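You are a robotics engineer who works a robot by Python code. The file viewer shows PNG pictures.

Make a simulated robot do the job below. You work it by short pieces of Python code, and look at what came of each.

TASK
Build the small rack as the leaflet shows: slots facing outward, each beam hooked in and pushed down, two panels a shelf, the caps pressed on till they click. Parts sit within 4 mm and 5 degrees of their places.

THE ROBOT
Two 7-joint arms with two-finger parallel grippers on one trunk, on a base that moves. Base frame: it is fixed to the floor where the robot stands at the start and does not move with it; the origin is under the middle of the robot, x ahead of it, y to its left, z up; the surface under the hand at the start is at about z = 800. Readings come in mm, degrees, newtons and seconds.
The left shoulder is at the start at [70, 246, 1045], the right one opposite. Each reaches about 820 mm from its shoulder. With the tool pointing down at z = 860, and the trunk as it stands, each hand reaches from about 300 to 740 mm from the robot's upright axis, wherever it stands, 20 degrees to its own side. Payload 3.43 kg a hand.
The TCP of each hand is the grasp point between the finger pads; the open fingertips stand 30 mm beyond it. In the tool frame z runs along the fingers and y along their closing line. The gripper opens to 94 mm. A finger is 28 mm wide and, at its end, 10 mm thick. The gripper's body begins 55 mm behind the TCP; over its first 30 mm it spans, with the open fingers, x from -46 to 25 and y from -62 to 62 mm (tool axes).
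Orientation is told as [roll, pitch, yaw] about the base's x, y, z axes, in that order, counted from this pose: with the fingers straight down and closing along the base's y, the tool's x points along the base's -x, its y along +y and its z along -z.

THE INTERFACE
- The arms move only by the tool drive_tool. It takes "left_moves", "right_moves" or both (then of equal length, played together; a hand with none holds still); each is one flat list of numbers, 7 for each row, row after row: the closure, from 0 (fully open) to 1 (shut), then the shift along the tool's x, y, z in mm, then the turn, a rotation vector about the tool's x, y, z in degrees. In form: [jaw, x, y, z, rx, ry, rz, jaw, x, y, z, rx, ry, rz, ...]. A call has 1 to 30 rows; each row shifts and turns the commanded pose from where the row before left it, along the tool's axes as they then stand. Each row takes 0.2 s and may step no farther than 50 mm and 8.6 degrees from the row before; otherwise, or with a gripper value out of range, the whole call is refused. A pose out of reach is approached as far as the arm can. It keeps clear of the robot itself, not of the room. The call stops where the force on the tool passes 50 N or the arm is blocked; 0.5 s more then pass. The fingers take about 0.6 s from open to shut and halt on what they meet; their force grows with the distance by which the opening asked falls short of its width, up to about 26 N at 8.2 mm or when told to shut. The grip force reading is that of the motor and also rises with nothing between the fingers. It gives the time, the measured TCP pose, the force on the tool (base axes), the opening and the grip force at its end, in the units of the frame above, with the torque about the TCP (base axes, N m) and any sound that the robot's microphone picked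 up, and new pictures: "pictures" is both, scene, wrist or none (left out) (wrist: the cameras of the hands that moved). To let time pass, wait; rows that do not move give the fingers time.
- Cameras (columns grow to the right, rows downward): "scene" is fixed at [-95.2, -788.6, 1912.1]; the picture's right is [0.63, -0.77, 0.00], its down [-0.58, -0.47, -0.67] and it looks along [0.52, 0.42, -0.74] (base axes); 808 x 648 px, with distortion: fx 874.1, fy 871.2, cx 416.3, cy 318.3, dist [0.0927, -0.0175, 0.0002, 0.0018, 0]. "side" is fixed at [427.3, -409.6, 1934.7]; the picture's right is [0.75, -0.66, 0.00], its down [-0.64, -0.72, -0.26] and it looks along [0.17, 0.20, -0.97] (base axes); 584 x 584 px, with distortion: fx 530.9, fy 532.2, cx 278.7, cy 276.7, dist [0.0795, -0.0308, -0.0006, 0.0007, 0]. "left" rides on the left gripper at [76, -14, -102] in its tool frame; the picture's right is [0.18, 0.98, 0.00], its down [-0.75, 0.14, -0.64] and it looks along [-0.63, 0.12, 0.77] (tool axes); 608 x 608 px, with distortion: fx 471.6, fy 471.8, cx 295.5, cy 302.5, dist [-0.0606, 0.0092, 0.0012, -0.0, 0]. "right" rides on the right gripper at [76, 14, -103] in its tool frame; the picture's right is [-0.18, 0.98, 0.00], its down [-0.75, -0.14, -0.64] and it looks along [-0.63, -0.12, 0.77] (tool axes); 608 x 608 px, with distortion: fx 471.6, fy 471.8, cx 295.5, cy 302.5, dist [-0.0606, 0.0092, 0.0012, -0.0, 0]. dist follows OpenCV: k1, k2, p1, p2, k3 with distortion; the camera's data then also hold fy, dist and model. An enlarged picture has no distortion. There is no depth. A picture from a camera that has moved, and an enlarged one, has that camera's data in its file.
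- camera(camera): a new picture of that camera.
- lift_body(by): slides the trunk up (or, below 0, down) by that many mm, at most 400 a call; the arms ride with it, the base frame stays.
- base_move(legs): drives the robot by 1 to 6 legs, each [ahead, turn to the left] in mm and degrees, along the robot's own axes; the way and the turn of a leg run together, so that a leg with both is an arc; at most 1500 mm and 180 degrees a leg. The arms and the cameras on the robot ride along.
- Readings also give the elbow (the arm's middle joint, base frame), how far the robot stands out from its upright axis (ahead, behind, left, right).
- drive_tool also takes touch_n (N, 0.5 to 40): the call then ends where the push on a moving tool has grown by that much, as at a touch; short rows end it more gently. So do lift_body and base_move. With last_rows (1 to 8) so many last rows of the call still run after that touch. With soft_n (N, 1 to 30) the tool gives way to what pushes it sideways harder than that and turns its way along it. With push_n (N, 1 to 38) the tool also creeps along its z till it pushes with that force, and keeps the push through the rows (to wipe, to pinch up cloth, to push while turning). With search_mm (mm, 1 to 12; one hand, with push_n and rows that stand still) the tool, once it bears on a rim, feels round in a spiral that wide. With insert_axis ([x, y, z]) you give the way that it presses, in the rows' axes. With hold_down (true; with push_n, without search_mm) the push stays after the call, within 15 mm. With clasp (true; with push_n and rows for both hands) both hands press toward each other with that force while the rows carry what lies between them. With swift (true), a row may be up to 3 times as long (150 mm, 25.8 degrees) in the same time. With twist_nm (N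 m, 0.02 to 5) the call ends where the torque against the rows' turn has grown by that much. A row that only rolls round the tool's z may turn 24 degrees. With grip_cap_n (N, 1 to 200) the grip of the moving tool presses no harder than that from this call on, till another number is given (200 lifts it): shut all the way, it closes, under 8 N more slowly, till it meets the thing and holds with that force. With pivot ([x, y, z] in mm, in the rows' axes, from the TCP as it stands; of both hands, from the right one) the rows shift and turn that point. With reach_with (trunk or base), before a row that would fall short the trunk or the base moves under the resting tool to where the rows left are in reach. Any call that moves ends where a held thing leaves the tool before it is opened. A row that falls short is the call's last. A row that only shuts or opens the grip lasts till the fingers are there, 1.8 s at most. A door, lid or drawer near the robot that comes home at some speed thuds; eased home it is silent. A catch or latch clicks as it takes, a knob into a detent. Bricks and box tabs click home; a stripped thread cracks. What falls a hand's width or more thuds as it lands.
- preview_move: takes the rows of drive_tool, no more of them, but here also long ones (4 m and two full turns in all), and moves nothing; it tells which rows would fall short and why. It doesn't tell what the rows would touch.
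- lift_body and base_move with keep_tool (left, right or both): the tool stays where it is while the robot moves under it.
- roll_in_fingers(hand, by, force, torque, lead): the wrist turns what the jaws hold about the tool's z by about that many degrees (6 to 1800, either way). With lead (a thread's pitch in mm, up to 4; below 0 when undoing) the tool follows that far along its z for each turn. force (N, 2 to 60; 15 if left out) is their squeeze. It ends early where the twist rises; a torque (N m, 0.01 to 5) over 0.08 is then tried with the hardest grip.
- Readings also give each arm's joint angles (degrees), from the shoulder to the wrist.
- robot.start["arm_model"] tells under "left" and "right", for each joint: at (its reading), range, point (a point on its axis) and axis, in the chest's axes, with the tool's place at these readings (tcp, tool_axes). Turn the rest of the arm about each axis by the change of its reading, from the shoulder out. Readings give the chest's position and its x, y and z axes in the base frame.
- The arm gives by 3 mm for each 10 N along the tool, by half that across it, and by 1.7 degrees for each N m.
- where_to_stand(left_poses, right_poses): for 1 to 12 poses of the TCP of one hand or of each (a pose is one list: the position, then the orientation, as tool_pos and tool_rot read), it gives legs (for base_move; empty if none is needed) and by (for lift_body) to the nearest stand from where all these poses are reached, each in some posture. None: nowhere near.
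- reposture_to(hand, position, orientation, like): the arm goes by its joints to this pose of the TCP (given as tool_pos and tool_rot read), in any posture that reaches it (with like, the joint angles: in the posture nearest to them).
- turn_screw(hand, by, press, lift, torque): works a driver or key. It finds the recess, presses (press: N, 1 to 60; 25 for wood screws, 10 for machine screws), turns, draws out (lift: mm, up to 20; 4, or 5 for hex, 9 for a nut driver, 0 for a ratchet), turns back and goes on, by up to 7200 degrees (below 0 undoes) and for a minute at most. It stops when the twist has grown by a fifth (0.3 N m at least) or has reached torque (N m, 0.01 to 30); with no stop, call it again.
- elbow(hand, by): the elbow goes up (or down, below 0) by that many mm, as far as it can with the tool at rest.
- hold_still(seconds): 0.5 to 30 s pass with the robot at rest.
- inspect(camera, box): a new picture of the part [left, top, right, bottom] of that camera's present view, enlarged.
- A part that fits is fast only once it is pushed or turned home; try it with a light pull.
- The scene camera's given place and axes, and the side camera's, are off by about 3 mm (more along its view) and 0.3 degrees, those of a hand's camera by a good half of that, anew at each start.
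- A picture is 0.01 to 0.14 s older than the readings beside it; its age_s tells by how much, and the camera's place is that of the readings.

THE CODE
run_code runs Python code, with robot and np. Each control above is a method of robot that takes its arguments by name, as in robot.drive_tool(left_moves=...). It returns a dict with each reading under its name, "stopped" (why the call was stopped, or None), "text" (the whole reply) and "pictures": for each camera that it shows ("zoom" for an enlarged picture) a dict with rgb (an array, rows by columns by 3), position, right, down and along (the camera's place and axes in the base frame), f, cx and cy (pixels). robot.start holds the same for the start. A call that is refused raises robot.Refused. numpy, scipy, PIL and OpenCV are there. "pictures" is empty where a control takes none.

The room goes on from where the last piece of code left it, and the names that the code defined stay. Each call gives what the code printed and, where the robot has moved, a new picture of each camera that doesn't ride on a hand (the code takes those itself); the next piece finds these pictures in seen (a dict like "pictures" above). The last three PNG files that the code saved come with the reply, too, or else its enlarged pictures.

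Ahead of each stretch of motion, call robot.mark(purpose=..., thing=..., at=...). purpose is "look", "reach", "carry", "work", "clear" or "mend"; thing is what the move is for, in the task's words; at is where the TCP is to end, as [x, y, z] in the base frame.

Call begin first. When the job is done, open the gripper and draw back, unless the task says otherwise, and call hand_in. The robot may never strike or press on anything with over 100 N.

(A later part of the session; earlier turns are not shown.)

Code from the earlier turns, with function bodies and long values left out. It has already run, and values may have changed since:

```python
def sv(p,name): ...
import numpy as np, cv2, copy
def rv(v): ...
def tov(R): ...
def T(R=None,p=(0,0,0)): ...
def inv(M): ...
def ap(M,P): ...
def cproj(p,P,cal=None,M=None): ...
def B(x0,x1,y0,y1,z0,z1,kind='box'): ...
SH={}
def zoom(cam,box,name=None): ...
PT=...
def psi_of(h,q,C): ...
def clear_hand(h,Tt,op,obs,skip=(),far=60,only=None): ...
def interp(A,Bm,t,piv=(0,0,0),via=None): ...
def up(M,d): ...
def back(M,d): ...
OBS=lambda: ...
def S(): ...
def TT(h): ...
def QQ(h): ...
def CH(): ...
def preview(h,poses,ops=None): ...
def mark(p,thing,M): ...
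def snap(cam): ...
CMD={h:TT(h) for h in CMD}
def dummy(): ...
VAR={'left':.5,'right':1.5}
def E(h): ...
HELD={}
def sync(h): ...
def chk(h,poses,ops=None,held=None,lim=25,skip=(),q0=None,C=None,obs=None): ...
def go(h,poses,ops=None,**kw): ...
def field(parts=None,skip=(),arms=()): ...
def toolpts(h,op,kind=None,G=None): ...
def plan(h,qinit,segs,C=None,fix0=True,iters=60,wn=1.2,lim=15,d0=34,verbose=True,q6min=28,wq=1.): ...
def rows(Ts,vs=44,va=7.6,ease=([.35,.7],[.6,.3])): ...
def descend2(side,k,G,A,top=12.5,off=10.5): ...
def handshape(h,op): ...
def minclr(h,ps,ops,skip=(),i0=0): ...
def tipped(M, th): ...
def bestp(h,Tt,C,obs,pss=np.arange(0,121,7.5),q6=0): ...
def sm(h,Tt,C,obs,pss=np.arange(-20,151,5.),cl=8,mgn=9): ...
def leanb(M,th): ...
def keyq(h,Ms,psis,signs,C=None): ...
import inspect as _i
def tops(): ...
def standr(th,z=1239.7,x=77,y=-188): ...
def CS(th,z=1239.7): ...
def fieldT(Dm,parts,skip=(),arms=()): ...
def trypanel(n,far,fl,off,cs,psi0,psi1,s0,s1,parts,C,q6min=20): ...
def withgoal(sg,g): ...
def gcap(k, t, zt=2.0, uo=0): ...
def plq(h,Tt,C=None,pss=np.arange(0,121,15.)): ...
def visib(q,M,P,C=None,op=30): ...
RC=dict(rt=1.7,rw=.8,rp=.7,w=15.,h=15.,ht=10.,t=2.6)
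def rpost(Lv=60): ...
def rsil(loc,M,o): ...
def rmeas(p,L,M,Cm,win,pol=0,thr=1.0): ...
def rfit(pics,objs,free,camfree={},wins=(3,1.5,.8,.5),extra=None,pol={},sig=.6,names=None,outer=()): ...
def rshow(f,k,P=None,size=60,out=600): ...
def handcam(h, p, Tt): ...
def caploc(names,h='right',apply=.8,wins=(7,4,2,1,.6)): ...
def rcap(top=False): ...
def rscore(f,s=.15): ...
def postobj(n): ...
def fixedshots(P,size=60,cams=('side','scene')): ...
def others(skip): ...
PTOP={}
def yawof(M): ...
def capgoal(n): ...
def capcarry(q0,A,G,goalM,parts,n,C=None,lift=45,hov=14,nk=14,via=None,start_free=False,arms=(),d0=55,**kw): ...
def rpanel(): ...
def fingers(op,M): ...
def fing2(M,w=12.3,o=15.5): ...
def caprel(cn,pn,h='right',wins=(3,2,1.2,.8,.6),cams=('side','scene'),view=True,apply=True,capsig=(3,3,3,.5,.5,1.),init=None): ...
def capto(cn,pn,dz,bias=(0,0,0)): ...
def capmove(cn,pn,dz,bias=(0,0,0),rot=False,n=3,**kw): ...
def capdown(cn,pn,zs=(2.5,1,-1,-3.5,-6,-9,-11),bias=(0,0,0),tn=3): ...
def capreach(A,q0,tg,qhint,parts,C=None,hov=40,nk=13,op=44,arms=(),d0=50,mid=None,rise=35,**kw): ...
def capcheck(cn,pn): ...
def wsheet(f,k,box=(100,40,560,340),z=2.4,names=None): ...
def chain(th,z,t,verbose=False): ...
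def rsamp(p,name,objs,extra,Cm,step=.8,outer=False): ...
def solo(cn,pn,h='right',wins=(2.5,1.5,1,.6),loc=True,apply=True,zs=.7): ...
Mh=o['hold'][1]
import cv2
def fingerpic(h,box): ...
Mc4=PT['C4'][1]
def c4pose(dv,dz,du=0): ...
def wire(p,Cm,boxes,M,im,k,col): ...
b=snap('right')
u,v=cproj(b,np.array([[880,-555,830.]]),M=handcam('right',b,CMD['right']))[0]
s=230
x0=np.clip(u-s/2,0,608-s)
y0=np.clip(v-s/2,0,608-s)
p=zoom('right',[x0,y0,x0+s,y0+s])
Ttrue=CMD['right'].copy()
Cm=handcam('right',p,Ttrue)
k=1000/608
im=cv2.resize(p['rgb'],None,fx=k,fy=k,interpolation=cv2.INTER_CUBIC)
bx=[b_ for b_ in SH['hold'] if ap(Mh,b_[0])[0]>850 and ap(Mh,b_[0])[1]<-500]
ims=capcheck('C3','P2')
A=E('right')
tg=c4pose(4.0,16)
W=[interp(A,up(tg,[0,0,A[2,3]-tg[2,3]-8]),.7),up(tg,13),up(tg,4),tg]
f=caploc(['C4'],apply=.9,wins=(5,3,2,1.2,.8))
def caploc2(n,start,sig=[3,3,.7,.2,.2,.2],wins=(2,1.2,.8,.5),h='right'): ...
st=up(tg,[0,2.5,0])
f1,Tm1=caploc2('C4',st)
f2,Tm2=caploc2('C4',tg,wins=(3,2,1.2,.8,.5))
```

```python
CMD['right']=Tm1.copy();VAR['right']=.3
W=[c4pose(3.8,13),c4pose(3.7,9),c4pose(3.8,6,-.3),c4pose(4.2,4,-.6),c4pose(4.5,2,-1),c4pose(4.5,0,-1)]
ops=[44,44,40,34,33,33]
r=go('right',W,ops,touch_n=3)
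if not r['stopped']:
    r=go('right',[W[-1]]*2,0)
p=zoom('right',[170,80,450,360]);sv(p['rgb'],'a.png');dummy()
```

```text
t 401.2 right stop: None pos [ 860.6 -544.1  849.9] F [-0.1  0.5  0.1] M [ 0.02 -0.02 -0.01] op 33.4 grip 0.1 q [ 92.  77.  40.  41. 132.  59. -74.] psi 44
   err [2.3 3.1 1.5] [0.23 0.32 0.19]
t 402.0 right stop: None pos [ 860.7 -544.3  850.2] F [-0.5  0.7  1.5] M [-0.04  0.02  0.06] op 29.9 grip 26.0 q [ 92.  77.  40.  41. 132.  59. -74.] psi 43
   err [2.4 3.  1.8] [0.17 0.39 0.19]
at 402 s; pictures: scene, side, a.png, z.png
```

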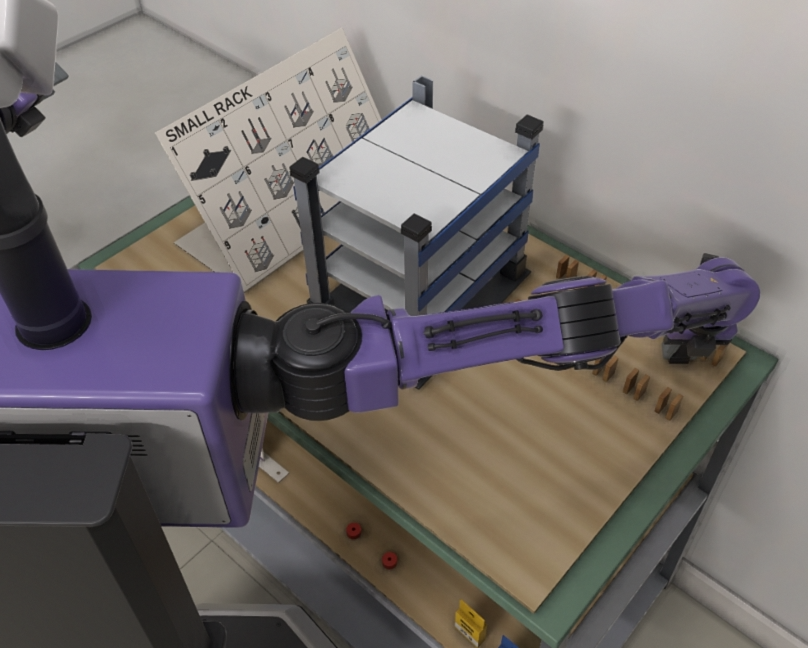

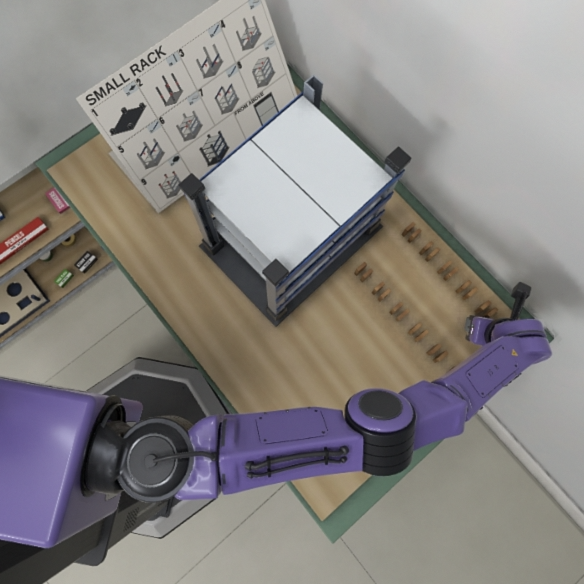

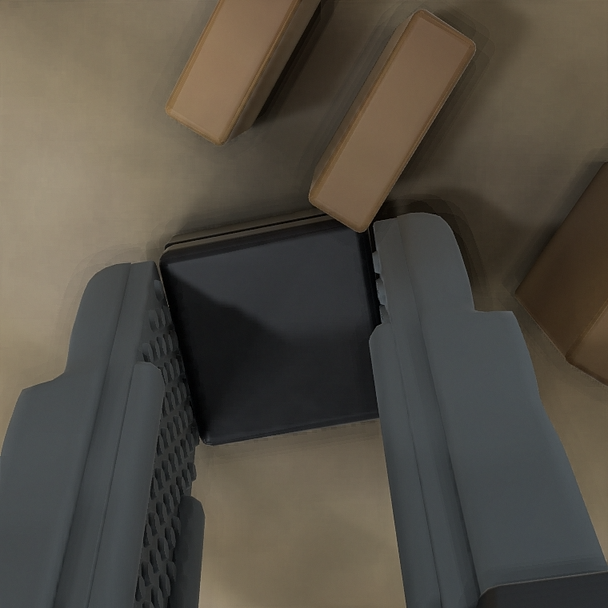

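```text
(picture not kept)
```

```python
def inhand(n,Mc,sig=[3,3,1.,1,1,1.],wins=(3,2,1.2,.8,.5),box=[170,100,430,360]):
    p=zoom('right',box);p['Cm']=handcam('right',p,np.eye(4));p['occ']={'hand':((lambda D,op=S()['right_opening']:handshape('right',op)),np.eye(4))}
    ff=rfit([p],{n:(rcap(),Mc)},{n:sig},{'right':[.01]*6},wins=wins,pol={n:1},outer=[n]);print(ff['st'],np.array2string(ff['d'][('o',n)],precision=2));return ff
M0=inv(W[-1])@PT['C4'][1]@T(None,[0,5.5,0]);print(np.array2string(M0,precision=2))
ff=inhand('C4',M0);M1=ff['ob']['C4'][1];print(np.array2string(M1,precision=2))
sv(rshow(ff,0),'a.png');dummy()
G4=inv(M1);HELD['right']=('C4',G4);sync('right')
print(np.round(PT['C4'][1][:3,3],1))
A=E('right');A1=back(A,50)
print(A1[:3,3]-A[:3,3])
```

```text
[[ 0.95 -0.    0.31 -0.56]
 [ 0.   -1.    0.   -1.  ]
 [ 0.31 -0.   -0.95 38.05]
 [ 0.    0.    0.    1.  ]]
C4/right:113/0.04 [-2.2  -0.08 -0.18  0.2   0.05 -0.75]
[[ 0.95 -0.01  0.31 -2.76]
 [-0.01 -1.   -0.   -1.08]
 [ 0.31 -0.   -0.95 37.87]
 [ 0.    0.    0.    1.  ]]
[ 864.8 -540.7  811.6]
[-12.1  -9.7  47.6]
at 402 s; pictures: a.png, z.png
```

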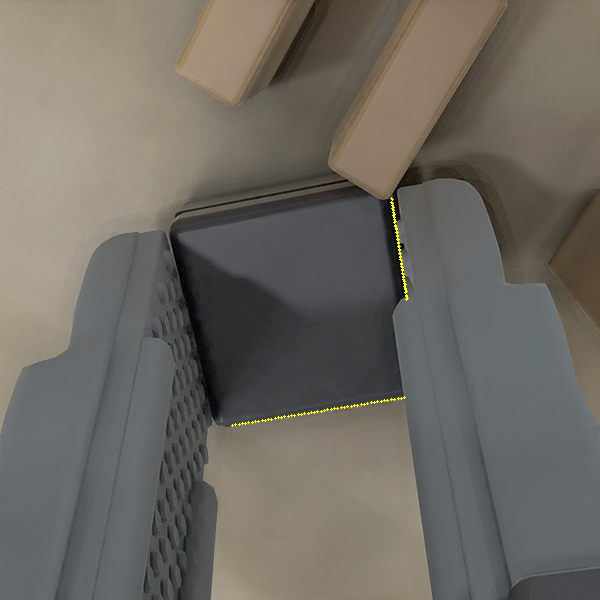

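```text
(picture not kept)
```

```python
goal=capgoal('P3');print(yawof(goal),yawof(PT['C4'][1]))
C=CH();F_=field(PT,skip=['C4']);gp=toolpts('right',30,'cap',G4);g=goal@G4
A1=up(A,[-9,-6,50])
hov=16
sg=[dict(n=1,goal=A1,start=A,F=F_,g=gp,free=False),dict(n=16,goal=up(g,10+hov+28),F=F_,g=gp,via=[T(interp(A,g,.3)[:3,:3],[830,-430,1080]),T(interp(A,g,.6)[:3,:3],[820,-280,1225]),T(interp(A,g,.85)[:3,:3],[825,-120,1225])]),dict(n=1,goal=up(g,10+hov),F=F_,g=gp,free=False)]
pc=plan('right',seedc('right',QQ('right'),sg,C),sg,C,d0=55)
print([round(psi_of('right',q,C)) for q in pc['Q']]);pshow(pc)
ps=rows([A]+list(pc['T']))
qs=chk('right',ps,0)
print(minclr('right',ps,0,i0=3))
```

```text
3.8589400381642207 39.51181751174158
plan cost 26 it 7 clr 30 arm 50 marg (31.5, 'q5@0') null 12 len 16.5 q [ 92.  77.  40.  41. 132.  59. -74.] [115.  26.  64.  41.  70. 104.  14.]
[43, 66, 76, 82, 86, 90, 92, 93, 92, 90, 87, 84, 80, 77, 74, 71, 69, 67, 68]
[ 849. -553.  898.] [ 0.2  0.2 -1. ] [0.7 0.6 0.3] [112.  89.  42.  52. 103.  67. -66.] [99. 50.]
[ 856. -542.  936.] [ 0.2  0.2 -0.9] [0.8 0.6 0.3] [117.  90.  47.  54.  92.  75. -63.] [30. 50.]
[ 863. -520.  969.] [ 0.2  0.2 -0.9] [0.8 0.6 0.3] [120.  90.  50.  56.  85.  80. -60.] [50. 50.]
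[ 870. -491. 1002.] [ 0.2  0.2 -0.9] [0.8 0.5 0.3] [123.  89.  53.  58.  80.  85. -55.] [44. 50.]
[ 873. -460. 1036.] [ 0.2  0.2 -0.9] [0.8 0.5 0.3] [126.  87.  55.  61.  76.  89. -49.] [40. 50.]
[ 876. -426. 1071.] [ 0.2  0.2 -0.9] [0.8 0.5 0.3] [128.  84.  57.  64.  72.  93. -44.] [39. 50.]
[ 877. -392. 1106.] [ 0.3  0.2 -0.9] [0.8 0.4 0.3] [130.  81.  58.  65.  70.  97. -38.] [38. 50.]
[ 877. -357. 1141.] [ 0.3  0.2 -0.9] [0.8 0.4 0.3] [132.  76.  58.  65.  69. 100. -33.] [39. 50.]
[ 877. -322. 1173.] [ 0.3  0.2 -0.9] [0.9 0.4 0.3] [132.  70.  59.  63.  69. 102. -27.] [39. 50.]
[ 877. -284. 1200.] [ 0.3  0.2 -0.9] [0.9 0.3 0.3] [132.  64.  60.  60.  69. 104. -22.] [37. 50.]
[ 874. -244. 1218.] [ 0.3  0.2 -0.9] [0.9 0.3 0.3] [130.  57.  60.  57.  69. 105. -17.] [37. 50.]
[ 870. -201. 1229.] [ 0.3  0.1 -0.9] [0.9 0.2 0.3] [128.  50.  61.  54.  70. 106. -12.] [49. 50.]
[ 863. -159. 1234.] [ 0.3  0.1 -1. ] [0.9 0.2 0.3] [126.  44.  62.  50.  70. 107.  -6.] [56. 50.]
[ 856. -118. 1235.] [ 0.3  0.1 -1. ] [0.9 0.2 0.3] [124.  37.  62.  46.  70. 107.  -2.] [69. 50.]
[ 847.  -81. 1232.] [ 0.3  0.1 -1. ] [0.9 0.1 0.3] [122.  31.  63.  42.  70. 108.   3.] [75. 50.]
[ 840.  -49. 1224.] [ 0.3  0.  -1. ] [0.9 0.1 0.3] [119.  26.  63.  38.  70. 108.   6.] [63. 50.]
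[ 836.  -28. 1209.] [ 0.3  0.  -1. ] [0.9 0.1 0.3] [117.  22.  63.  34.  70. 108.   9.] [52. 50.]
[ 836.  -28. 1181.] [ 0.3  0.  -1. ] [0.9 0.1 0.3] [115.  26.  64.  41.  70. 104.  14.] [99. 50.]
rows 20 margin (34.1, 'q4@17') maxstep 17 min|q6| 60
  part-hold 1.6@0; hand-hold 4.1@0; part-table 12.1@0; hand-table 16.1@0; part-P3 16.4@19; hand-P3 20.7@19
  q first [ 97.8  79.8  38.5  43.9 126.2  60.  -71.9] last [116.5  25.1  61.   41.   73.3 102.5  14.2] psi [48, 75, 86, 91, 91, 88, 81, 74, 68, 65]
(16.4, 'P3', 19)
at 402 s; pictures: none, as the robot has not moved
```

```python
print(preview('right',ps,0))
mark('carry','cap',up(g,2))
r=go('right',ps,0)
f=solo('C4','P3',apply=False)
```

```text
preview: every row is in reach
True
t 406.7 right stop: None pos [ 839.6  -24.9 1184.9] F [ 0.3 -0.5  0.7] M [-0.02  0.04  0.01] op 29.8 grip 26.3 q [117.  24.  59.  38.  76. 102.  13.] psi 63
   err [3.2 3.4 4.2] [ 0.25 -0.04  0.31]
base:509/0.34 P2:464/0.13 B3:5/0.30 B4:3/0.19 B5:60/0.21 A1:183/0.09 A2:169/0.24 A6:180/0.02 B6:54/0.19
seen-tracked [-0.02 -2.66  4.85] [ 0.43 -0.03  0.27] seen-read [-1.8  -4.55  2.48] [ 0.27 -0.    0.07]
C4/right:171/0.07
prior [ 1.4 -0.8 22.7] cap-post [ 0.07 -0.54 18.66] rot [0.41 0.46 0.1 ] {'C4': '[-1.32  0.24 -4.07 -0.11  0.5  -0.28]', 'P3': '[0. 0. 0. 0. 0. 0.]', 'right': '[ 0.   -0.01  0.02  0.   -0.    0.  ]'}
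Traceback (most recent call last):
  File "code339", line 5, in <module>
    f=solo('C4','P3',apply=False)
  File "code303", line 3, in wsheet
    for n in names or [n for n in f['ob'] if n[0]!='A']:wire(f,k,n,im,Mx,(255,0,0) if n[0]=='P' else (255,255,0))
                                                        ~~~~^^^^^^^^^^^^^^^^^^^^^^^^^^^^^^^^^^^^^^^^^^^^^^^^^^^^^
TypeError: wire() missing 1 required positional argument: 'col'
at 407 s; pictures: scene, side, z.png
```

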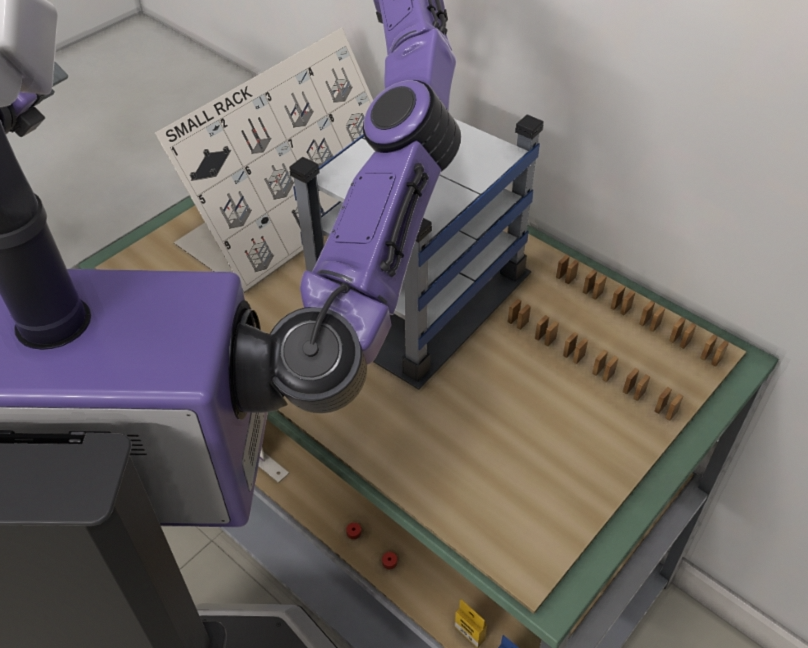

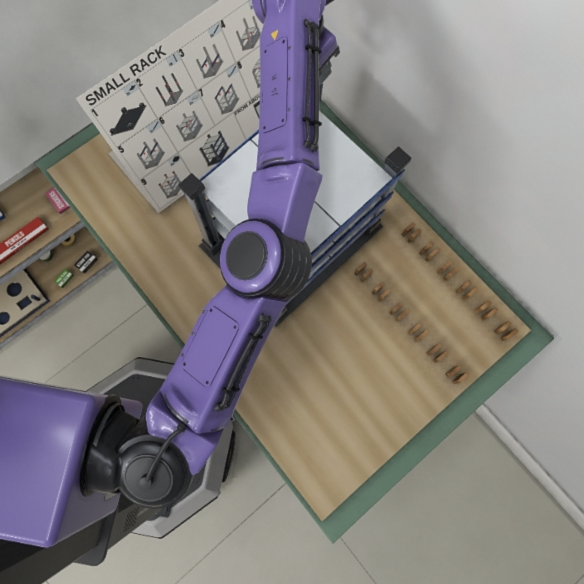

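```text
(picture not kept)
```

```python
wireb=wire
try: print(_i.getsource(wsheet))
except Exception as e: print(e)
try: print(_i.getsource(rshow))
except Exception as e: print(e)
import dis
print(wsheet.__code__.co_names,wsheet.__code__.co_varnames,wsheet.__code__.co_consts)
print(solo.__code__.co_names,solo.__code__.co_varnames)
p=snap('right');sv(cv2.resize(p['rgb'],None,fx=1.6,fy=1.6,interpolation=cv2.INTER_CUBIC),'a.png');dummy()
```

```text
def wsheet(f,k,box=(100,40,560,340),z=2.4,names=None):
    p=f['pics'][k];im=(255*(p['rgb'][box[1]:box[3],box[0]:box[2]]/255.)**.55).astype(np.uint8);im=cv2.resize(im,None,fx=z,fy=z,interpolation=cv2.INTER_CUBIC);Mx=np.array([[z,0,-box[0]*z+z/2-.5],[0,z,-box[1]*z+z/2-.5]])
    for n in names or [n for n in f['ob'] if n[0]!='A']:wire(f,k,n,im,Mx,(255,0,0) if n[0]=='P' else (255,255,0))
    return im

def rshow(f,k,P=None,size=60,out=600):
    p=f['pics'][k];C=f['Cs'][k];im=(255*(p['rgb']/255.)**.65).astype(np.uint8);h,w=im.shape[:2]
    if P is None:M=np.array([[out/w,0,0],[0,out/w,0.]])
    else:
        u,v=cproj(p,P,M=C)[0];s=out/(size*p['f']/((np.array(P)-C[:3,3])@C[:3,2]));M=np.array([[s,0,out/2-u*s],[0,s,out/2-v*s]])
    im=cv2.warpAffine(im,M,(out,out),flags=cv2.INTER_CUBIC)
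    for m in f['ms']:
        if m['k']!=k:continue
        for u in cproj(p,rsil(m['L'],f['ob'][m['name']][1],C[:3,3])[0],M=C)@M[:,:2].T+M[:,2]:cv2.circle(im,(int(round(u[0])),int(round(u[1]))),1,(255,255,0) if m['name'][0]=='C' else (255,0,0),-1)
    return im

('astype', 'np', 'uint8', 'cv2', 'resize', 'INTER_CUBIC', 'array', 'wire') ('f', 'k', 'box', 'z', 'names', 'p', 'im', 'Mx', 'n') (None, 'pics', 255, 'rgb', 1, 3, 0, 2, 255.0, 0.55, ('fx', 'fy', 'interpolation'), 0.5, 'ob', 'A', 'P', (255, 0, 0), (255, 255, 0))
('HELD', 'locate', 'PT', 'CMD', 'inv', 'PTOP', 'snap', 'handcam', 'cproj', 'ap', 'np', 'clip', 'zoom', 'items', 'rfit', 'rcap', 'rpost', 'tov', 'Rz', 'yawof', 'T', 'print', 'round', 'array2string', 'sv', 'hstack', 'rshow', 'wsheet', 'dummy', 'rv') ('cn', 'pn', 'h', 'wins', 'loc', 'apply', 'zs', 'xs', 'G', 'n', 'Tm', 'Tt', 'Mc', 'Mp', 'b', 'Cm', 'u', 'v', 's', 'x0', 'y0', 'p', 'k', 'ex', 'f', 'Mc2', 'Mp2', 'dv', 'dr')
at 407 s; pictures: a.png, z.png
```

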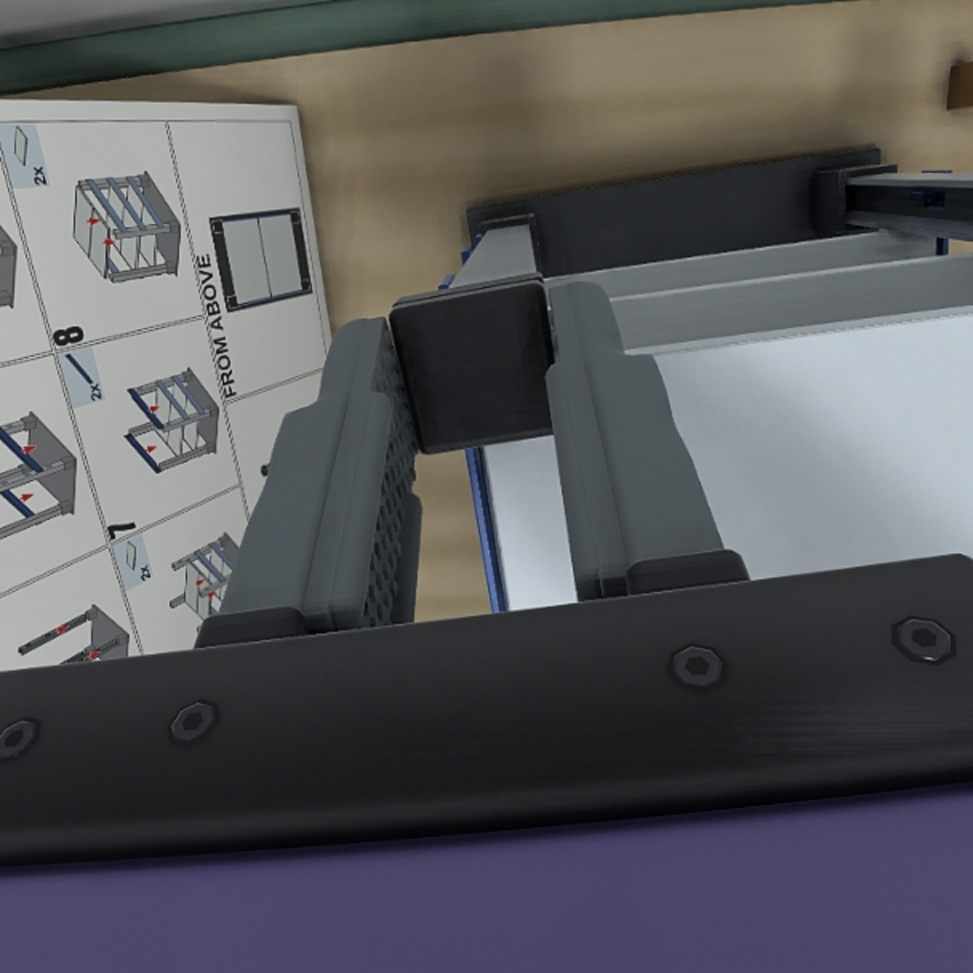

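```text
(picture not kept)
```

```python
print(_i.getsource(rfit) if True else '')
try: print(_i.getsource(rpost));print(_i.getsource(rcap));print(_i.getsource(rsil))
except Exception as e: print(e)
print(rpost());print(rcap())
b=snap('left');Cm=handcam('left',b,E('left'));print(cproj(b,PTOP['P3'][:3,3][None],M=Cm),Cm)
sv(b['rgb'],'a.png');dummy()
```

```text
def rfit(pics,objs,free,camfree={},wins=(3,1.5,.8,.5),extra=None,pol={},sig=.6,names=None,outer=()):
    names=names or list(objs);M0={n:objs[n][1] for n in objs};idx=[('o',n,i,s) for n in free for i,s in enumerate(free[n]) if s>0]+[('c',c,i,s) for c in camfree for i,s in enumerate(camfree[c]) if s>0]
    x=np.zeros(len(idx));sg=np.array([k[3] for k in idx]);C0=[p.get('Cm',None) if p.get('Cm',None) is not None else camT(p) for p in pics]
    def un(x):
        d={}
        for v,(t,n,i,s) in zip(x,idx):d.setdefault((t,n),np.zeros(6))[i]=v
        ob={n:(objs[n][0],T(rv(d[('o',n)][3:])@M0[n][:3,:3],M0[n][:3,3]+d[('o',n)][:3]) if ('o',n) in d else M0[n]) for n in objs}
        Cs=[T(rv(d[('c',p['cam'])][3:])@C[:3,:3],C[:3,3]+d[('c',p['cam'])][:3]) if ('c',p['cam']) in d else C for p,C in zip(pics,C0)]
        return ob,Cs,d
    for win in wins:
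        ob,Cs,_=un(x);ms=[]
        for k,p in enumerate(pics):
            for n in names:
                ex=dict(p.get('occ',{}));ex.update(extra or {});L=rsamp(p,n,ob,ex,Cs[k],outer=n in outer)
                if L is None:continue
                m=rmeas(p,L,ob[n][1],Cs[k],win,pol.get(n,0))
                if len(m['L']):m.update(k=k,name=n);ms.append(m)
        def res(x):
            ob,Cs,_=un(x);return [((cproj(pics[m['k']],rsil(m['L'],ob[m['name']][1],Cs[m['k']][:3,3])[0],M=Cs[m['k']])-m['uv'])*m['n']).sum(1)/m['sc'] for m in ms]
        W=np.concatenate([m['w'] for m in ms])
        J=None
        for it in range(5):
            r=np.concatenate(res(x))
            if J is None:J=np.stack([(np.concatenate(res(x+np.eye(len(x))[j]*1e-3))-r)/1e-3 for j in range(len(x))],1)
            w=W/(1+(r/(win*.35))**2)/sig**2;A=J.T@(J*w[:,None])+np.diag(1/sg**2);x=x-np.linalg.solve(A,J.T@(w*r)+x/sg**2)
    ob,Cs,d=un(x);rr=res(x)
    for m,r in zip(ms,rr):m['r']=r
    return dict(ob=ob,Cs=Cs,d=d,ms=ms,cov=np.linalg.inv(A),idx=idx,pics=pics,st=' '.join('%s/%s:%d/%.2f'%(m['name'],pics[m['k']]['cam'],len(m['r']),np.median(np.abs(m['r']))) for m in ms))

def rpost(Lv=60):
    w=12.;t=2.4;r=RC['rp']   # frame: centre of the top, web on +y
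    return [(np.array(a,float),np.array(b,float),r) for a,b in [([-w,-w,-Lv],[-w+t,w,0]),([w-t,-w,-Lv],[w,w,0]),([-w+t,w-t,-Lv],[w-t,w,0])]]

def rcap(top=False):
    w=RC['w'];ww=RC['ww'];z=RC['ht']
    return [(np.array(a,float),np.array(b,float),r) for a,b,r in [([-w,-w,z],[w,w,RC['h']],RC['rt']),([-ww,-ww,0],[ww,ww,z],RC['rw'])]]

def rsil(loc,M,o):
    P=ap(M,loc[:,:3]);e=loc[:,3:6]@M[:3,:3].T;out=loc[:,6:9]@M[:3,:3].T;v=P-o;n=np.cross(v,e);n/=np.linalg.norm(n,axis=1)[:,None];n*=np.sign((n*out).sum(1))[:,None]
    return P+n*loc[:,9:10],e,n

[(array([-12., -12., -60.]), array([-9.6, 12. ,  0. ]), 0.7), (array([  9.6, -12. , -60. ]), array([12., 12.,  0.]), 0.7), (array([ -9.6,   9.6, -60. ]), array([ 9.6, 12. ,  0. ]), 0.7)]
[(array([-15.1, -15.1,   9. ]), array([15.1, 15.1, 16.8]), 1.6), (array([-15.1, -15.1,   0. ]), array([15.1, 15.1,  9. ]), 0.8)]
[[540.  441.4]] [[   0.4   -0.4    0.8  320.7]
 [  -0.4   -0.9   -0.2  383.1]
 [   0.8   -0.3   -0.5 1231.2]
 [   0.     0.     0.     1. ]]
at 407 s; pictures: a.png, z.png
```

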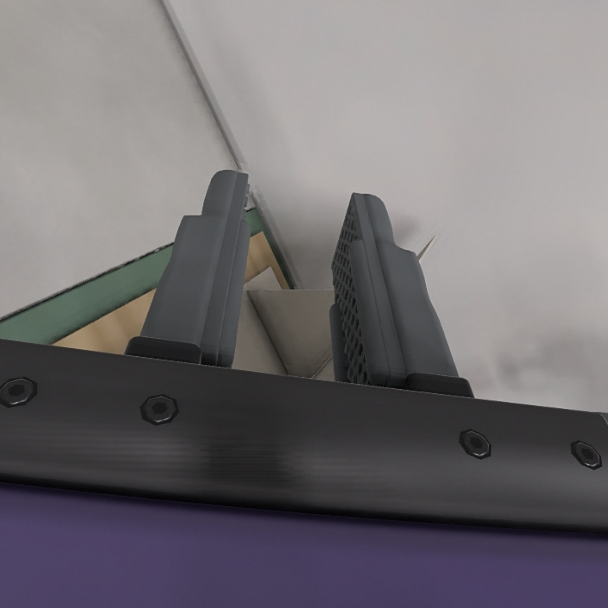

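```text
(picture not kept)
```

```python
def wire(f,k,n,im,Mx,col):
    p=f['pics'][k];Cc=f['Cs'][k];sh,M=f['ob'][n]
    for b in sh:
        lo,hi=b[0],b[1];c=np.array([[x,y,z] for x in(lo[0],hi[0]) for y in(lo[1],hi[1]) for z in(lo[2],hi[2])])
        for i in range(8):
            for j in range(i+1,8):
                if bin(i^j).count('1')==1:
                    for u in cproj(p,ap(M,np.linspace(c[i],c[j],20)),M=Cc)@Mx[:,:2].T+Mx[:,2]: cv2.circle(im,(int(round(u[0])),int(round(u[1]))),1,col,-1)
print(np.round(CMD['right'][:3,3],2),np.round(TT('right')[:3,3],2),np.array2string(PTOP['P3'],precision=3),np.array2string(PT['P3'][1],precision=3))
p=zoom('right',[225,95,385,255]);im=(255*(p['rgb']/255.)**.55).astype(np.uint8)
p2=zoom('right',[255,110,357,212]);im2=(255*(p2['rgb']/255.)**.55).astype(np.uint8)
sv(np.hstack([cv2.resize(x,None,fx=1.5,fy=1.5,interpolation=cv2.INTER_CUBIC) for x in(im,im2)]),'a.png');dummy()
```

```text
[ 837.8  -26.8 1182.5] [ 839.6  -24.9 1184.9] [[   0.998   -0.067    0.004  845.393]
 [   0.067    0.998    0.003  -26.693]
 [  -0.004   -0.003    1.    1127.8  ]
 [   0.       0.       0.       1.   ]] [[  0.998  -0.063   0.003 844.567]
 [  0.063   0.998   0.003 -27.557]
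 [ -0.003  -0.003   1.    817.317]
 [  0.      0.      0.      1.   ]]
at 407 s; pictures: a.png, z.png
```

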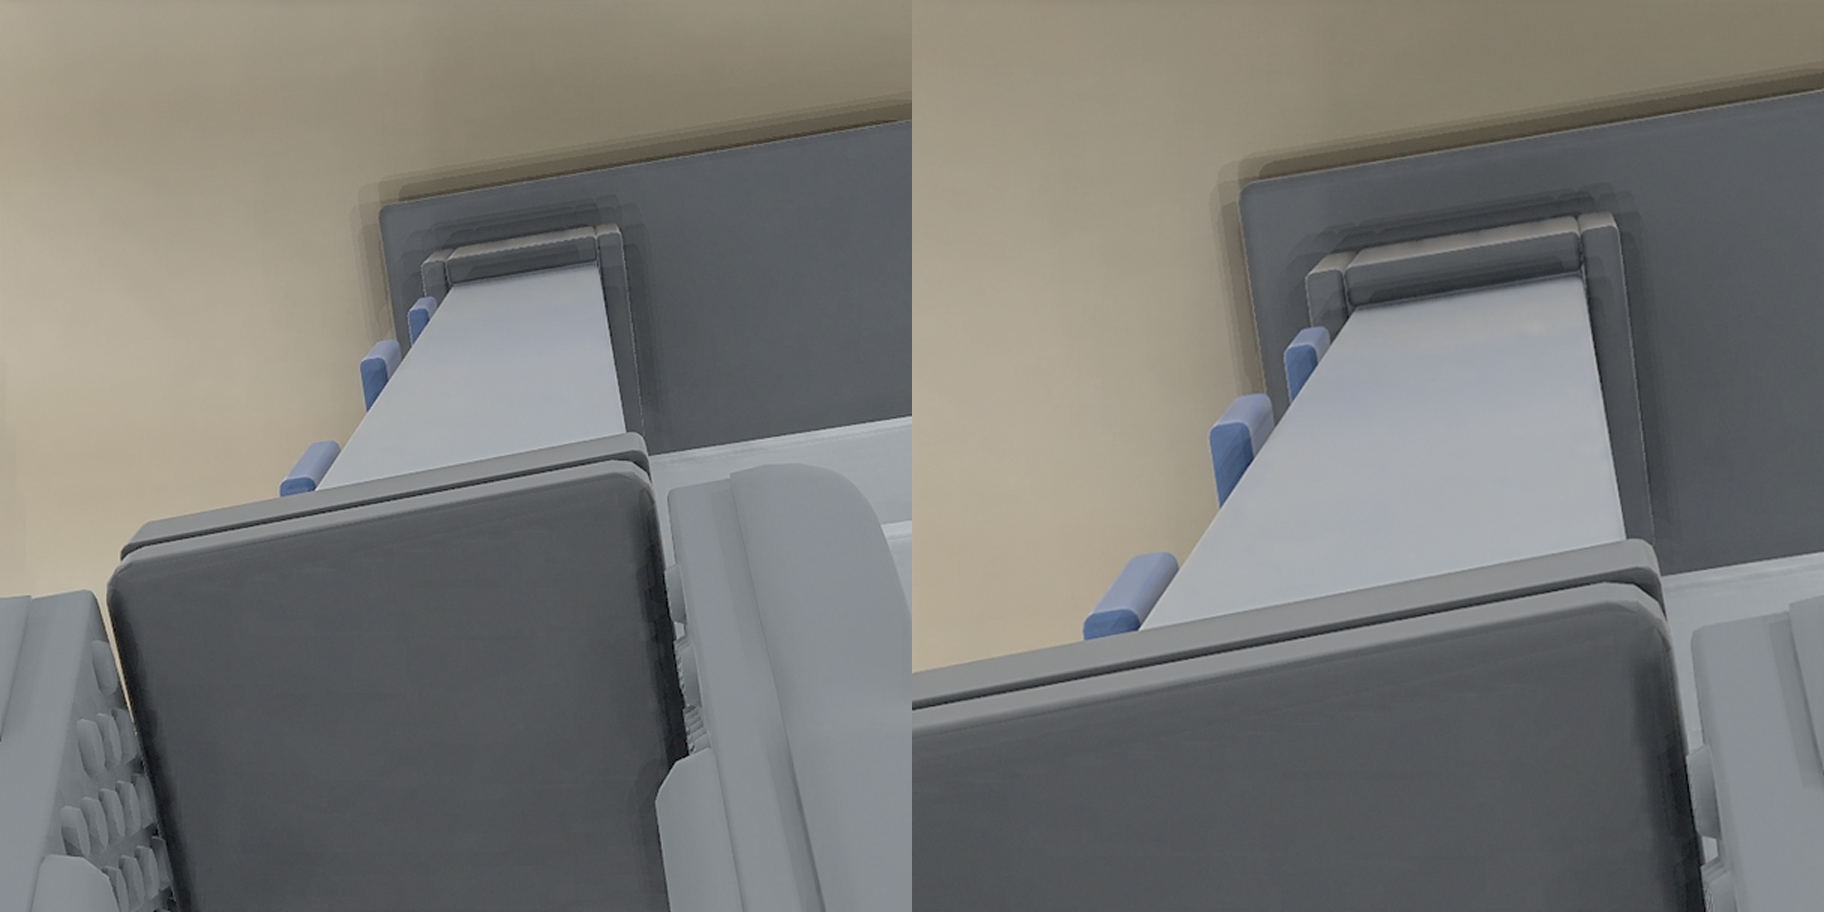

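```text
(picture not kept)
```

```python
def pair(cn,pn,Th,Mc,Mp,zs=.7,wins=(2,1.2,.8,.5),boxes=([215,105,385,275],[255,110,357,212]),show=True):
    ps=[]
    for bx in boxes:
        p=zoom('right',bx);p['Cm']=handcam('right',p,Th);p['occ']={'hand':((lambda D,op=S()['right_opening']:handshape('right',op+3)),Th@T(None,[0,-1,0]))};ps.append(p)
    f=rfit(ps,{cn:(rcap(),Mc),pn:(rpost(255),Mp)},{cn:[3,3,zs,.5,.5,1],pn:[3,3,.01,.6,.6,.5]},{'right':[.01]*6},wins=wins,outer=[cn],sig=.3)
    Mc2,Mp2=f['ob'][cn][1],f['ob'][pn][1];R=inv(Mp2)@Mc2
    print(f['st'],'\n cap in post',np.array2string(R[:3,3],precision=2),'rot',np.array2string(tov(R[:3,:3]),precision=2),'world d',np.array2string(Mc2[:3,3]-Mp2[:3,3],precision=2),{k[1]:np.array2string(v,precision=2) for k,v in f['d'].items() if k[0]=='o'})
    if show: sv(np.hstack([rshow(f,k,out=900) for k in range(len(ps))]),'a.png');dummy()
    return f
Th=CMD['right'].copy();Th[:3,3]+=[0,-2.66,4.0]
Mc=Th@inv(G4)
fp=pair('C4','P3',Th,Mc,PTOP['P3'],zs=2,wins=(3,2,1.2,.8,.5))
print(np.array2string(inv(Th)@fp['ob']['C4'][1],precision=3))
```

```text
C4/right:161/0.04 C4/right:90/0.01 
 cap in post [-0.12 -0.98 20.48] rot [ 0.01 -0.33 -0.12] world d [ 0.03 -0.92 20.49] {'C4': '[-1.38  0.17 -1.37 -0.24 -0.08 -0.23]', 'P3': '[0. 0. 0. 0. 0. 0.]'}
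[[ 0.952 -0.011  0.307 -4.477]
 [-0.01  -1.    -0.005 -1.324]
 [ 0.307  0.002 -0.952 38.757]
 [ 0.     0.     0.     1.   ]]
at 407 s; pictures: a.png, z.png
```

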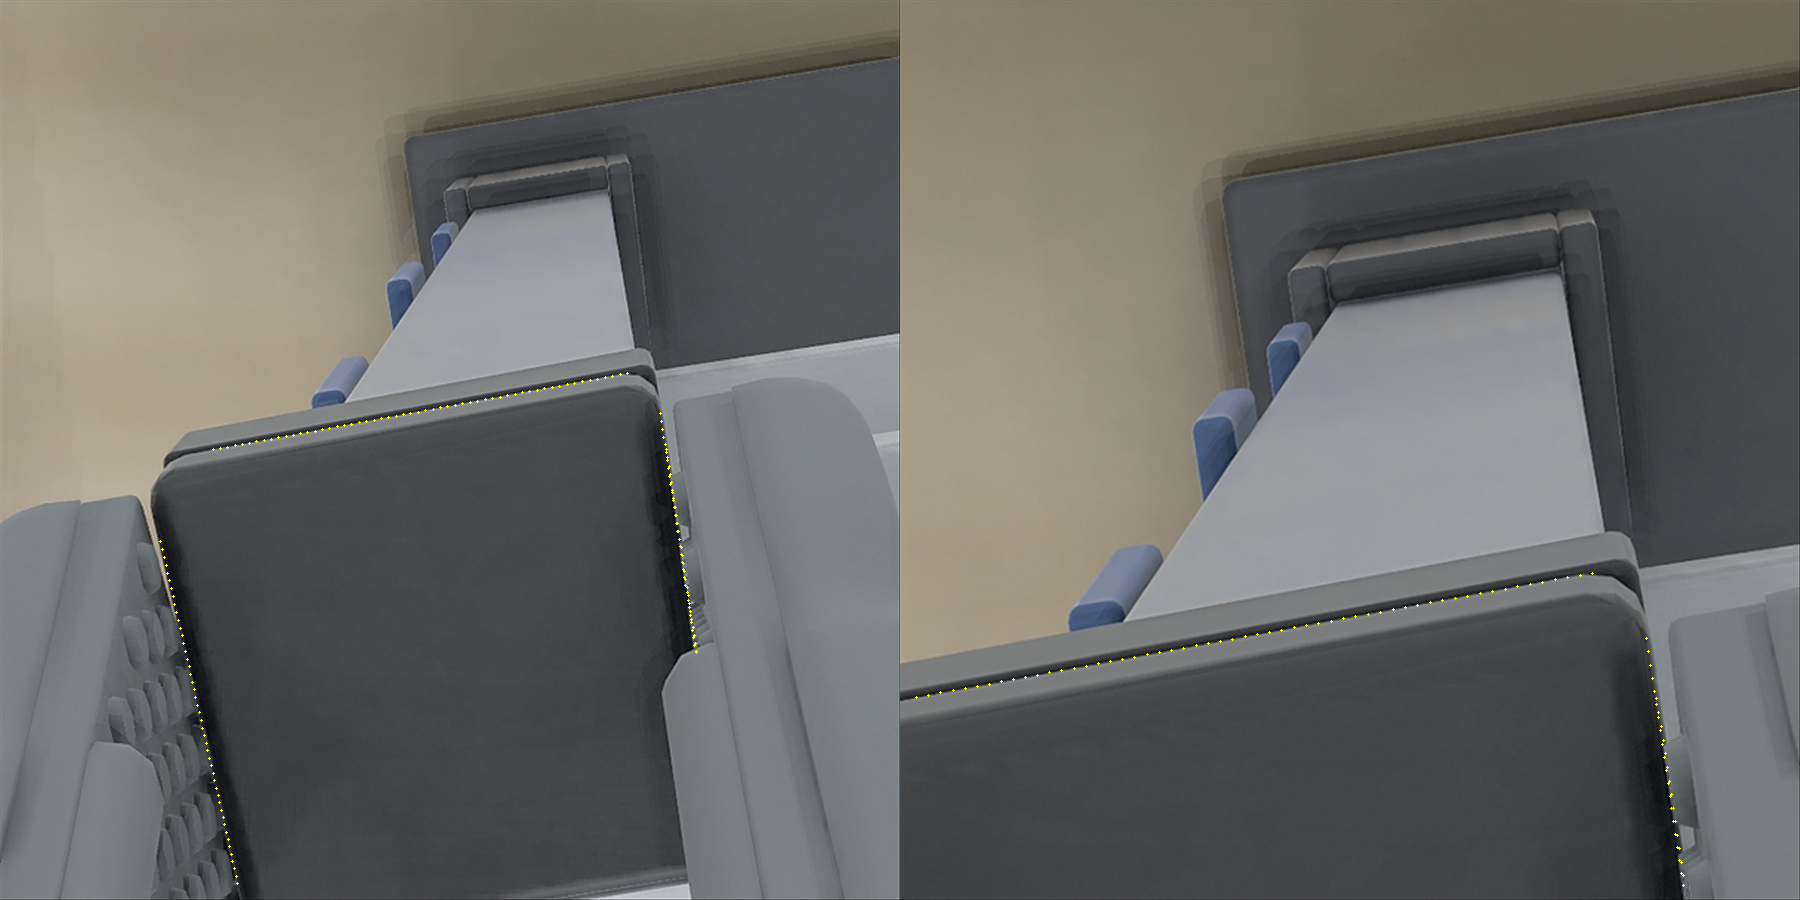

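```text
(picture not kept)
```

```python
from scipy.ndimage import map_coordinates,gaussian_filter
from scipy.optimize import least_squares
def edgepts(p,a,b,w=8,pol=0,n=60,col=False):
    # a,b pixel ends; pol>0: brighter toward the left normal
    g=(p['rgb']/255.)**.6;g=gaussian_filter(g,(.8,.8,0));a=np.array(a,float);b=np.array(b,float);t=(b-a)/np.linalg.norm(b-a);nn=np.array([t[1],-t[0]]);s=np.arange(-w,w+.01,.25);out=[]
    for c in np.linspace(a,b,n):
        P=c+s[:,None]*nn;v=np.stack([map_coordinates(g[...,k],[P[:,1],P[:,0]],order=1) for k in range(3)],1);d=np.gradient(v,axis=0)
        sc=np.linalg.norm(d,axis=1) if pol==0 else pol*d.sum(1);i=np.argmax(sc)
        if 4<=i<len(s)-4:
            ww=np.maximum(sc[i-4:i+5]-.5*sc[i],0);out.append(c+nn*(s[i-4:i+5]@ww/ww.sum()))
    out=np.array(out)
    for _ in range(4):
        x=(out-a)@t;y=(out-a)@nn;k=np.polyfit(x,y,1);r=y-np.polyval(k,x);m=np.abs(r)<max(.35,2.2*np.median(np.abs(r))*1.48);out=out[m]
    return out,np.std(r[m])
def rays(p,uv): 
    d=np.c_[(uv[:,0]-p['cx'])/p['f'],(uv[:,1]-p['cy'])/p['f'],np.ones(len(uv))];return d/np.linalg.norm(d,axis=1)[:,None]
pA=zoom('right',[215,110,395,290]);pB=zoom('right',[255,110,357,212])
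sv(np.hstack([(255*(q['rgb']/255.)**.55).astype(np.uint8) for q in(pA,pB)]),'a.png');dummy()
print({k:(v if k!='rgb' else v.shape) for k,v in pA.items()});print({k:(v if k!='rgb' else v.shape) for k,v in pB.items()});print(RC)
```

```text
{'position': array([ 880.9,  -37.5, 1306.3]), 'right': array([-0.1, -1. , -0.1]), 'down': array([-0.9,  0.1,  0.4]), 'along': array([-0.4,  0.1, -0.9]), 'f': 1569.2, 'cx': 271.7, 'cy': 649.5, 'age_s': 0.116, 'rgb': (608, 608, 3), 'cam': 'right'}
{'position': array([ 880.9,  -37.5, 1306.3]), 'right': array([-0.1, -1. , -0.1]), 'down': array([-0.9,  0.1,  0.4]), 'along': array([-0.4,  0.1, -0.9]), 'f': 2754.0, 'cx': 241.8, 'cy': 1137.9, 'age_s': 0.116, 'rgb': (608, 608, 3), 'cam': 'right'}
{'rt': 1.6, 'rw': 0.8, 'rp': 0.7, 'w': 15.1, 'h': 16.8, 'ht': 9.0, 't': 2.6, 'ww': 15.1}
at 407 s; pictures: a.png, z.png
```

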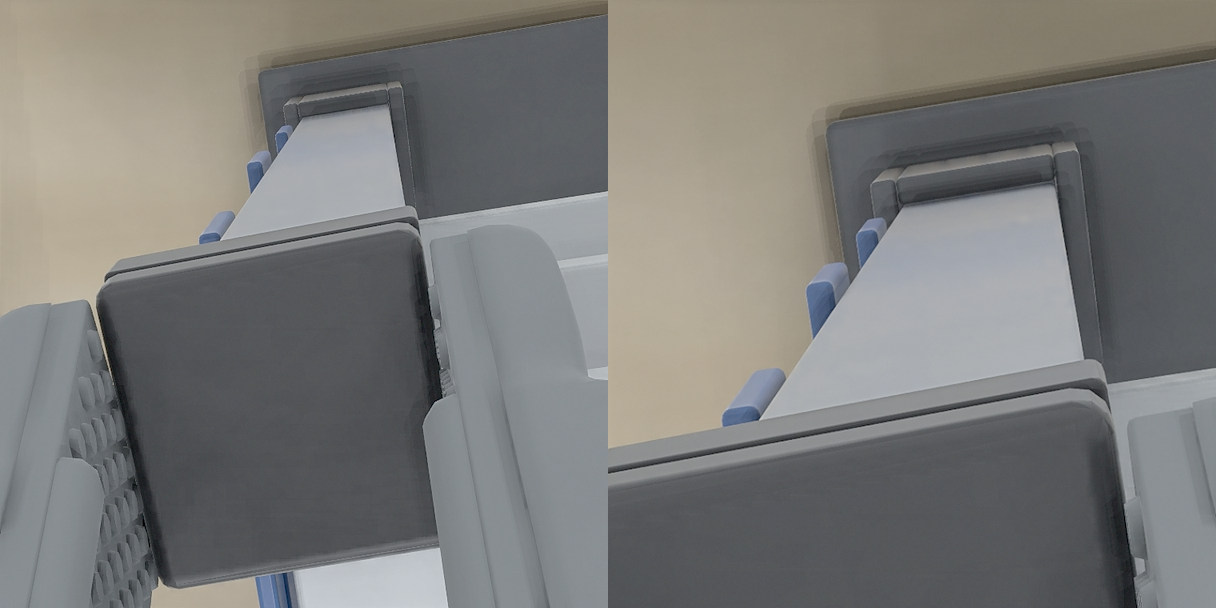

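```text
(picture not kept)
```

```python
def meas(p,segs,w,pol=0):
    o=[];sd=[]
    for a,b in segs:
        uv,s=edgepts(p,a,b,w,pol);o.append(uv);sd.append(s)
    uv=np.vstack(o);return dict(p=p,uv=uv,d=rays(p,uv),sd=sd)
ED={'PL':meas(pB,[((292,210),(156,415))],5,0),'PR':meas(pB,[((448,190),(474,355))],5,0),
 'CF':meas(pA,[((130,258),(195,246)),((230,239),(400,207))],4,0),
 'CN':meas(pA,[((185,586),(250,576)),((298,570),(432,548))],4,0),
 'CL':meas(pA,[((99,310),(110,370))],3,0),'CL2':meas(pA,[((135,480),(157,570))],3,0),'CR':meas(pA,[((422,242),(427,280))],3,0)}
ims=[]
for q in(pA,pB):
    im=cv2.resize((255*(q['rgb']/255.)**.55).astype(np.uint8),None,fx=1.5,fy=1.5,interpolation=cv2.INTER_CUBIC)
    for k,e in ED.items():
        if e['p'] is q:
            for u in e['uv'][::2]:cv2.circle(im,(int(round((u[0]+.5)*1.5-.5)),int(round((u[1]+.5)*1.5-.5))),1,(255,0,0),-1)
    ims.append(im)
sv(np.hstack(ims),'a.png');dummy();print({k:(len(e['uv']),np.round(e['sd'],2).tolist()) for k,e in ED.items()})
rt,rw,rp=1.6,.8,.7
MOD={'PL':('p',[12-rp,12-rp,0],[0,0,1],[0,1,0],rp),'PR':('p',[12-rp,-12+rp,0],[0,0,1],[0,-1,0],rp),
 'CF':('c',[15.1-rw,0,rw],[0,1,0],[1,0,0],rw),'CN':('c',[-15.1+rt,0,16.8-rt],[0,1,0],[-1,0,0],rt),
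 'CL':('c',[0,15.1-rt,16.8-rt],[1,0,0],[0,1,0],rt),'CL2':('c',[0,15.1-rt,16.8-rt],[1,0,0],[0,1,0],rt),'CR':('c',[0,-15.1+rt,16.8-rt],[1,0,0],[0,-1,0],rt)}
def solve(ED,Cm,Mc,Mp,sc=[3,3,2,.4,.4,1],sp=[4,4,.01,.5,.5,.5],sig=.25):
    def un(x): return {'c':T(rv(x[3:6])@Mc[:3,:3],Mc[:3,3]+x[:3]),'p':T(rv(x[9:12])@Mp[:3,:3],Mp[:3,3]+x[6:9])}
    def rs(x):
        M=un(x);o=[]
        for k,e in ED.items():
            w,P,ed,out,r=MOD[k];m=M[w];P=ap(m,P)-Cm[:3,3];ed=m[:3,:3]@ed;out=m[:3,:3]@out
            n=np.cross(P,ed);n/=np.linalg.norm(n);n*=np.sign(n@out);n2=np.cross(P+n*r,ed);n2/=np.linalg.norm(n2);n2*=np.sign(n2@n)
            o.append((e['d']@Cm[:3,:3].T@n2)*e['p']['f']/sig/np.sqrt(max(1,len(e['d'])/6)))
        return o
    s=least_squares(lambda x:np.concatenate(rs(x)+[x/np.r_[sc,sp]]),np.zeros(12));M=un(s.x);R=inv(M['p'])@M['c']
    print('res',{k:round(float(np.sqrt(np.mean(r**2))*sig*np.sqrt(max(1,len(r)/6))),2) for k,r in zip(ED,rs(s.x))});print('dc',np.array2string(s.x[:6],precision=2),'dp',np.array2string(s.x[6:],precision=2))
    cov=np.linalg.inv(s.jac.T@s.jac)
    print('cap in post',np.array2string(R[:3,3],precision=2),'rot',np.array2string(tov(R[:3,:3]),precision=2),'sd',np.sqrt([cov[i,i]+cov[i+6,i+6]-2*cov[i,i+6] for i in range(3)]).round(2).tolist());return M
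Cm=handcam('right',pA,Th)
M_=solve(ED,Cm,Th@inv(G4),PTOP['P3'])
print(np.array2string(inv(Th)@M_['c'],precision=3))
```

```text
{'PL': (59, [0.09]), 'PR': (59, [0.09]), 'CF': (120, [0.07, 0.07]), 'CN': (120, [0.06, 0.11]), 'CL': (50, [0.07]), 'CL2': (39, [1.08]), 'CR': (56, [0.09])}
res {'PL': 0.09, 'PR': 0.08, 'CF': 0.12, 'CN': 0.14, 'CL': 0.09, 'CL2': 1.09, 'CR': 0.15}
dc [ 0.14  0.14 -0.68 -0.44 -0.82 -0.06] dp [-0.08 -3.25  0.    0.12 -0.21 -0.01]
cap in post [ 1.76  2.15 21.18] rot [-0.35 -0.83  0.06] sd [0.11, 0.12, 0.12]
[[ 0.955 -0.015  0.295 -2.829]
 [-0.013 -1.    -0.009 -1.208]
 [ 0.295  0.005 -0.955 38.561]
 [ 0.     0.     0.     1.   ]]
at 407 s; pictures: a.png, z.png
```

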